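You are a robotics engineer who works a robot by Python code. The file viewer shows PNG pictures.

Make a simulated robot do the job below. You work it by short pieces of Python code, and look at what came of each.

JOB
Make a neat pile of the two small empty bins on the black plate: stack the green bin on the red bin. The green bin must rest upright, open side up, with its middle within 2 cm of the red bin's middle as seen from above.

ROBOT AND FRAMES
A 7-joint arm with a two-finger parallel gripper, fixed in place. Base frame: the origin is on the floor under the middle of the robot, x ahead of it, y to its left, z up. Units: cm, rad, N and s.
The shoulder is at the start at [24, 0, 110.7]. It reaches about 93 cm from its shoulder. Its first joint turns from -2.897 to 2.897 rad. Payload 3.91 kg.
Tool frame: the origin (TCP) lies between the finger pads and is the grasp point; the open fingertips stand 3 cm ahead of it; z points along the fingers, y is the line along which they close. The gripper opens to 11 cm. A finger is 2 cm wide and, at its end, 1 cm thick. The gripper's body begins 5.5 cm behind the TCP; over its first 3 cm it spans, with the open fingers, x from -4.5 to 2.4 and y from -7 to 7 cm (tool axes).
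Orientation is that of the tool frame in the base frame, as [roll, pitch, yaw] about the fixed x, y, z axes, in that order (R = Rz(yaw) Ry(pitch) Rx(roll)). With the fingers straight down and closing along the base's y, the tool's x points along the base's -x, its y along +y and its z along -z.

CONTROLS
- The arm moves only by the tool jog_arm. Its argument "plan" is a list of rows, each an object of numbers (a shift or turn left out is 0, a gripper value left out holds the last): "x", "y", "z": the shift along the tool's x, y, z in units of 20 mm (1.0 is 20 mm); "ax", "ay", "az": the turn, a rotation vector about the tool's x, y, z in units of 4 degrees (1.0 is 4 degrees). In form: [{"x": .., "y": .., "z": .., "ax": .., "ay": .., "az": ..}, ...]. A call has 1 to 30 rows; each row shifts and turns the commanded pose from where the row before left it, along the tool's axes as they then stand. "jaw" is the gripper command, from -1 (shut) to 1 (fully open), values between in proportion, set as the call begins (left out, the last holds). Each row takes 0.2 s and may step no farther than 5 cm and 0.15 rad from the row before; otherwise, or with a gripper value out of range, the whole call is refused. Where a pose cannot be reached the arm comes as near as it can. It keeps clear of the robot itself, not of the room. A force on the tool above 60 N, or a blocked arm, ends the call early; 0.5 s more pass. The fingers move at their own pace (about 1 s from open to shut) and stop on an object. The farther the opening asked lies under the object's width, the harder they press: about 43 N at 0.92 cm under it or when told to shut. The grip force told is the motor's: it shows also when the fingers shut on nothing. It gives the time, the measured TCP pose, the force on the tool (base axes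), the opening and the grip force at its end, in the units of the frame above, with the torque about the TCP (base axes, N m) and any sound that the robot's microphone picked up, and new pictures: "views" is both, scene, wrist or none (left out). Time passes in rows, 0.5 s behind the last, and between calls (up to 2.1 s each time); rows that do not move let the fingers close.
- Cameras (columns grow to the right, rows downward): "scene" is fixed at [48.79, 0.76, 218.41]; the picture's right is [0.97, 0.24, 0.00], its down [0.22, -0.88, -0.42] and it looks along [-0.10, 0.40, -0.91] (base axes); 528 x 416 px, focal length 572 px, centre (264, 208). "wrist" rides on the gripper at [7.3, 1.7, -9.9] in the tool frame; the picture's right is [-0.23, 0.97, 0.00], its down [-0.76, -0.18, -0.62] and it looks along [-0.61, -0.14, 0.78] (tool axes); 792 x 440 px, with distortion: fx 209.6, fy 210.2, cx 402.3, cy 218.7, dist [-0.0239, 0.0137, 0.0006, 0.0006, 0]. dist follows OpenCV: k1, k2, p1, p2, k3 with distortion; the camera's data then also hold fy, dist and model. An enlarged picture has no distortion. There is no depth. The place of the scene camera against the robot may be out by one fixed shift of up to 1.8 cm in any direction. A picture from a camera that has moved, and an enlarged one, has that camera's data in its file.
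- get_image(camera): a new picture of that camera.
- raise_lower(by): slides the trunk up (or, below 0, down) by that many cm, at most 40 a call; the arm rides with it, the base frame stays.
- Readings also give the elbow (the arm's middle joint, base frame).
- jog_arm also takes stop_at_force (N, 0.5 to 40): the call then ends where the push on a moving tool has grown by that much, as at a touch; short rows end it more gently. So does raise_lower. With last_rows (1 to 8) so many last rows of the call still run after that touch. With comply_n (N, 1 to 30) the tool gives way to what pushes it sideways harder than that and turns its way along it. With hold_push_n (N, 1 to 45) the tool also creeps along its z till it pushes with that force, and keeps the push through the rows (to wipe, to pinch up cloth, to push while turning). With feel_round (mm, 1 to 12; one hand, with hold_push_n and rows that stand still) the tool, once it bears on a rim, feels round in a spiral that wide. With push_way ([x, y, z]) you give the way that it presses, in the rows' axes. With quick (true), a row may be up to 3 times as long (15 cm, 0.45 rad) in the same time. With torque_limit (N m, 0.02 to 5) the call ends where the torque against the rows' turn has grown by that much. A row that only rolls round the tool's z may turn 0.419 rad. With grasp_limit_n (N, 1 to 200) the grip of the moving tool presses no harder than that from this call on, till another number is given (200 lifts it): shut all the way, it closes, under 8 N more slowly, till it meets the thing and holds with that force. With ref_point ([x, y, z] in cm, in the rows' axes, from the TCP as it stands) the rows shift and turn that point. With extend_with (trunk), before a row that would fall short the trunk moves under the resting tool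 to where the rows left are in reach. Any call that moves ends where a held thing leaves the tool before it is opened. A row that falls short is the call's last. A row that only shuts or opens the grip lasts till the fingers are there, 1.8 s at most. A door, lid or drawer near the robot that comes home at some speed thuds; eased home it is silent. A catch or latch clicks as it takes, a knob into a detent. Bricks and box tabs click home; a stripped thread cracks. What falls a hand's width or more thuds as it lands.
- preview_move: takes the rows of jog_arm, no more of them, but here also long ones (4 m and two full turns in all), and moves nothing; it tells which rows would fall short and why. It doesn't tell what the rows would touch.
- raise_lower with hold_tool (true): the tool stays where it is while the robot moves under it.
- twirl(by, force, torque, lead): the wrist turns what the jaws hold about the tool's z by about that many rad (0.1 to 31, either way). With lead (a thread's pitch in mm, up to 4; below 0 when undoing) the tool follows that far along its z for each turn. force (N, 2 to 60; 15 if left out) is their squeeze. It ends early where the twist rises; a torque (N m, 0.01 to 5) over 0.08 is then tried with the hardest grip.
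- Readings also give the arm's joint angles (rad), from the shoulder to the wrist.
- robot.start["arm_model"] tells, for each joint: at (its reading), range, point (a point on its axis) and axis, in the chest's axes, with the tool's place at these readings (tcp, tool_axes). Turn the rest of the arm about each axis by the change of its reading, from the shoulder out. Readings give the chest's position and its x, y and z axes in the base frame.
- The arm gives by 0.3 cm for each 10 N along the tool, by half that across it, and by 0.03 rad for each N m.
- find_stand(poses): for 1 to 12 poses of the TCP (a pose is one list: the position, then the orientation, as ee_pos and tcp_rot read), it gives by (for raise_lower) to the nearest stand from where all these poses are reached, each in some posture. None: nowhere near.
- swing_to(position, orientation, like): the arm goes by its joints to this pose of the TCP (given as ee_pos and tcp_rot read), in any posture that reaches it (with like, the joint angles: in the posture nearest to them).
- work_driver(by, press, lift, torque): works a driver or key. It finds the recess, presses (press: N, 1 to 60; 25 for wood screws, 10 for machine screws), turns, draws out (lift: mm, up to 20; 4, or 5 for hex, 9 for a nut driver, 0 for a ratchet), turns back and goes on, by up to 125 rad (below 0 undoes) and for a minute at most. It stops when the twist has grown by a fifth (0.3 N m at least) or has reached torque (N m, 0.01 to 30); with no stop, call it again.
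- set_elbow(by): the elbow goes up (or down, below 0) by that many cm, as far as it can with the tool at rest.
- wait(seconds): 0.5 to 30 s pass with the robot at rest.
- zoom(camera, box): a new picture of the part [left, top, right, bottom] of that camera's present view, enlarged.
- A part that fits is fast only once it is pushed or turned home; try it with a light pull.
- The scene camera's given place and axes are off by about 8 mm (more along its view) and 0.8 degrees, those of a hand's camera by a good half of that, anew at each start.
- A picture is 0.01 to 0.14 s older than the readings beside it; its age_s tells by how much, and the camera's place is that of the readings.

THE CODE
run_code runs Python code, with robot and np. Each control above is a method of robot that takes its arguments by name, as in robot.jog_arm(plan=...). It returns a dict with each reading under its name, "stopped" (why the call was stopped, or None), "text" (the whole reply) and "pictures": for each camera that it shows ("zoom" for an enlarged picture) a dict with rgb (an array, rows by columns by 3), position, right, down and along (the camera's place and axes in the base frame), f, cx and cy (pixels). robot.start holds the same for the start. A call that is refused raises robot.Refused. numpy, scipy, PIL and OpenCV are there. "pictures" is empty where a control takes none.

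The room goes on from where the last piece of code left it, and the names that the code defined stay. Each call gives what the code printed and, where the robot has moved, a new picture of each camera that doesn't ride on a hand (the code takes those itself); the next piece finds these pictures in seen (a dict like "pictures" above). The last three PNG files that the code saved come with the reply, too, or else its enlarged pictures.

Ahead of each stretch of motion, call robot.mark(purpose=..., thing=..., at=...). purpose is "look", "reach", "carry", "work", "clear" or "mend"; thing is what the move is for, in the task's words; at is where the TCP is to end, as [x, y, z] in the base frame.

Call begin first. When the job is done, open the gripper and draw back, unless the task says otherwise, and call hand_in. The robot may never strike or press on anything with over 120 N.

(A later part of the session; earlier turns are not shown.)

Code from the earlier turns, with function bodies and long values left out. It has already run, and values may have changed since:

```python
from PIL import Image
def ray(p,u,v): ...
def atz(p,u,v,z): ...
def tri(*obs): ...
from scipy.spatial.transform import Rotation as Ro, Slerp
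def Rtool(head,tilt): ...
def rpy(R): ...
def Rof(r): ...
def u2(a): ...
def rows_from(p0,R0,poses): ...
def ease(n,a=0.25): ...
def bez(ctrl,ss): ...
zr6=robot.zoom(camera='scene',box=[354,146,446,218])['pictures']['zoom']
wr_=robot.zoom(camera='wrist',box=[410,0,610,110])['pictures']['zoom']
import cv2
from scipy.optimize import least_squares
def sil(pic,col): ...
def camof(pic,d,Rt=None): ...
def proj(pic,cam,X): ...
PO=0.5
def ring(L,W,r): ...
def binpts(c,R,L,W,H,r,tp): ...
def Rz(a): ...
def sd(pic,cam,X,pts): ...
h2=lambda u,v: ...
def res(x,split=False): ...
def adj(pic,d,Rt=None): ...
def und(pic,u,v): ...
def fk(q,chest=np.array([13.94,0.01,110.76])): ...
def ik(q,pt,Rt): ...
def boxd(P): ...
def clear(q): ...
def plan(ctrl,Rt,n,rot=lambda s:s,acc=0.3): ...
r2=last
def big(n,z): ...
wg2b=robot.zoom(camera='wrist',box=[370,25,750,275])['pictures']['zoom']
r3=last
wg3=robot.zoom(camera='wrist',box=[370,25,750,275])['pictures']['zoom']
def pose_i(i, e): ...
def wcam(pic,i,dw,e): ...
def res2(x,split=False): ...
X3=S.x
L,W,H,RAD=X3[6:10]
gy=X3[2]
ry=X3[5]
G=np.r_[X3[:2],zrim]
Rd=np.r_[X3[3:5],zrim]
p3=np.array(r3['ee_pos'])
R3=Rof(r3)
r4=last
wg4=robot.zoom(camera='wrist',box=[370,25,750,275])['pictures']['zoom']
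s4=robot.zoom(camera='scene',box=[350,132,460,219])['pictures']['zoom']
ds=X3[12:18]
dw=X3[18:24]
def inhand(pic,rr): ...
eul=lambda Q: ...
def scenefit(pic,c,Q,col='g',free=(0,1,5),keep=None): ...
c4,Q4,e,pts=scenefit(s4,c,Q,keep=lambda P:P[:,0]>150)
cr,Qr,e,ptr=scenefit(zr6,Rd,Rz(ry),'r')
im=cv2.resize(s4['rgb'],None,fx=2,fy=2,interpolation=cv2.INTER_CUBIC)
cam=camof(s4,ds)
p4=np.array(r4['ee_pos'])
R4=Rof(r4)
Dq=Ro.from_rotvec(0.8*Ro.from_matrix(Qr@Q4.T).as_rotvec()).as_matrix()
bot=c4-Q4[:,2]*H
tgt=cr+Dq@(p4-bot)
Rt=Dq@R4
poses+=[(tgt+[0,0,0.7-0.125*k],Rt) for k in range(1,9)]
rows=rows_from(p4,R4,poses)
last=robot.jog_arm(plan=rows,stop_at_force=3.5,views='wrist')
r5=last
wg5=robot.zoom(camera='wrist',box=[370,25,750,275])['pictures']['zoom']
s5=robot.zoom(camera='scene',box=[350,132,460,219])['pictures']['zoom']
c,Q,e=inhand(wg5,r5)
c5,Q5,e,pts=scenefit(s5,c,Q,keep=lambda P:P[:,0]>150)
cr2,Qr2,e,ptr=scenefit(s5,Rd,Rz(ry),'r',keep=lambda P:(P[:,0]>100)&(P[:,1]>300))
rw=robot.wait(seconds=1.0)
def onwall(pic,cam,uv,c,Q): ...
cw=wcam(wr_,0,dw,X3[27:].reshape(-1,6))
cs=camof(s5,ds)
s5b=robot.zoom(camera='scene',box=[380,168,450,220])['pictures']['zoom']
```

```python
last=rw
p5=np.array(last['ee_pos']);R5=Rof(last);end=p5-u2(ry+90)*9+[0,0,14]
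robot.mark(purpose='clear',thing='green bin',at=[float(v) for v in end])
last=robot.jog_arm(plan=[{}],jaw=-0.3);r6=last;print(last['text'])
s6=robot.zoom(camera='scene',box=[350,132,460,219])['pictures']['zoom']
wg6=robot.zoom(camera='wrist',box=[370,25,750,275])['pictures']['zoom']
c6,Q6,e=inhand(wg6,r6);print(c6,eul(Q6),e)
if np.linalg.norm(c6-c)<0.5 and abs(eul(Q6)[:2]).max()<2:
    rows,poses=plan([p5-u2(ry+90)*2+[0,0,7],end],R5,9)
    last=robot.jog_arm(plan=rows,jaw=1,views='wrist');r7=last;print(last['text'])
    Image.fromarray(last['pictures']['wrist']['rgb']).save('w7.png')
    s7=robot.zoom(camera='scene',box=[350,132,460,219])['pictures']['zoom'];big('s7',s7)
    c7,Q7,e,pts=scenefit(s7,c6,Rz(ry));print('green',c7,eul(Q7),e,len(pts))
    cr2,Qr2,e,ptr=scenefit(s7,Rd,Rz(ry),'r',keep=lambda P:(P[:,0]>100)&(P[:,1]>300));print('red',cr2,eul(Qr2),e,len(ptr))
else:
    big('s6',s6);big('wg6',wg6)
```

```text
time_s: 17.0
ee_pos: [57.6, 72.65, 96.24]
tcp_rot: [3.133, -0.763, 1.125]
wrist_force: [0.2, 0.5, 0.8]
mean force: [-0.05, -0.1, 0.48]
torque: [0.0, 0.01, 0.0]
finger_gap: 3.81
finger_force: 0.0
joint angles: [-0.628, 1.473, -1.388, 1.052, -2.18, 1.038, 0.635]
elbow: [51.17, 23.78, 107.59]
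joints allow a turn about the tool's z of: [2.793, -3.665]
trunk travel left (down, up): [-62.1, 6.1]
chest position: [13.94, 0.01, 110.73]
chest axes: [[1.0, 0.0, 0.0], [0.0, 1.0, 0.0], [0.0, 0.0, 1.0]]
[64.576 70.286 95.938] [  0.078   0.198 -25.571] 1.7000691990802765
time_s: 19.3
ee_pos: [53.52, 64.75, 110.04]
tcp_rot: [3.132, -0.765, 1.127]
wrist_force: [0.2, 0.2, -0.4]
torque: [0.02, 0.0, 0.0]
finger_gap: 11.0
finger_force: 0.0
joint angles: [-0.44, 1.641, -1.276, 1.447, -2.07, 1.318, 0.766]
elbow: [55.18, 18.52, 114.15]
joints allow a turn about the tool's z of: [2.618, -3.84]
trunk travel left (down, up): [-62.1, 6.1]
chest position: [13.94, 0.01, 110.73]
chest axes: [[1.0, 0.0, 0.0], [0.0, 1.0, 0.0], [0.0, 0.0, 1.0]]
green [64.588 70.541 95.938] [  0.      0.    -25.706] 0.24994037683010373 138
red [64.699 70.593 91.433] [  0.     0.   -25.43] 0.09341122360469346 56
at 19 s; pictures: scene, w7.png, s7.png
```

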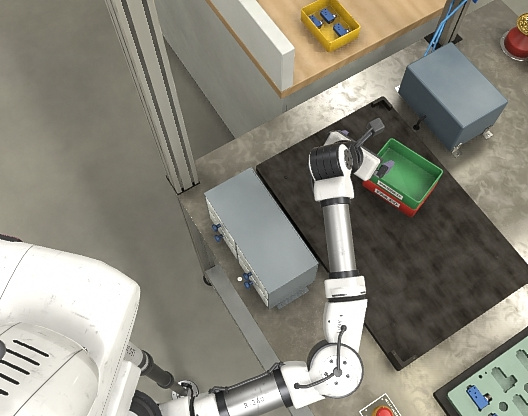

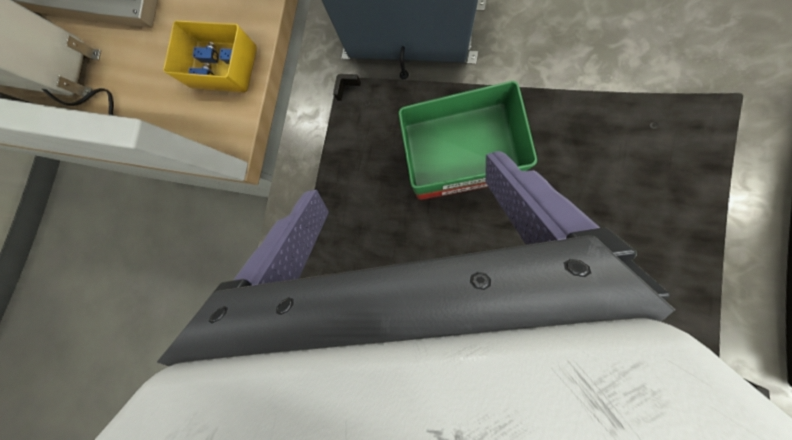

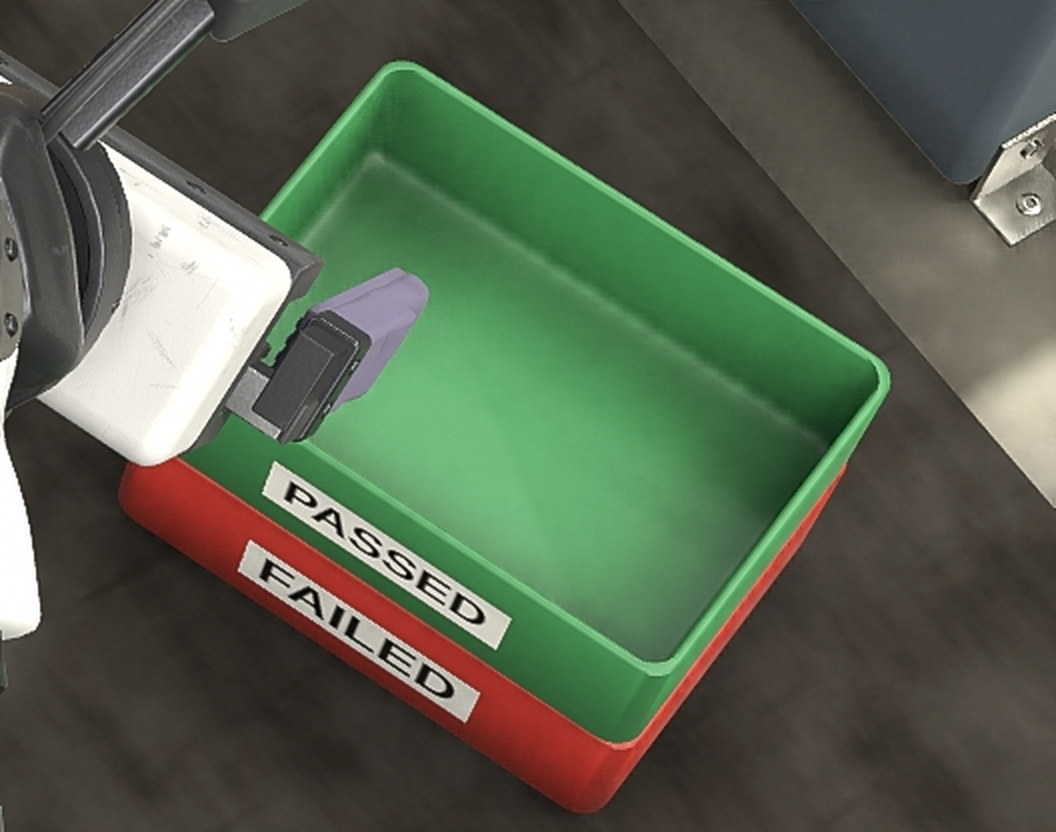

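Request:
hand_in()

```text
Handed in.
```

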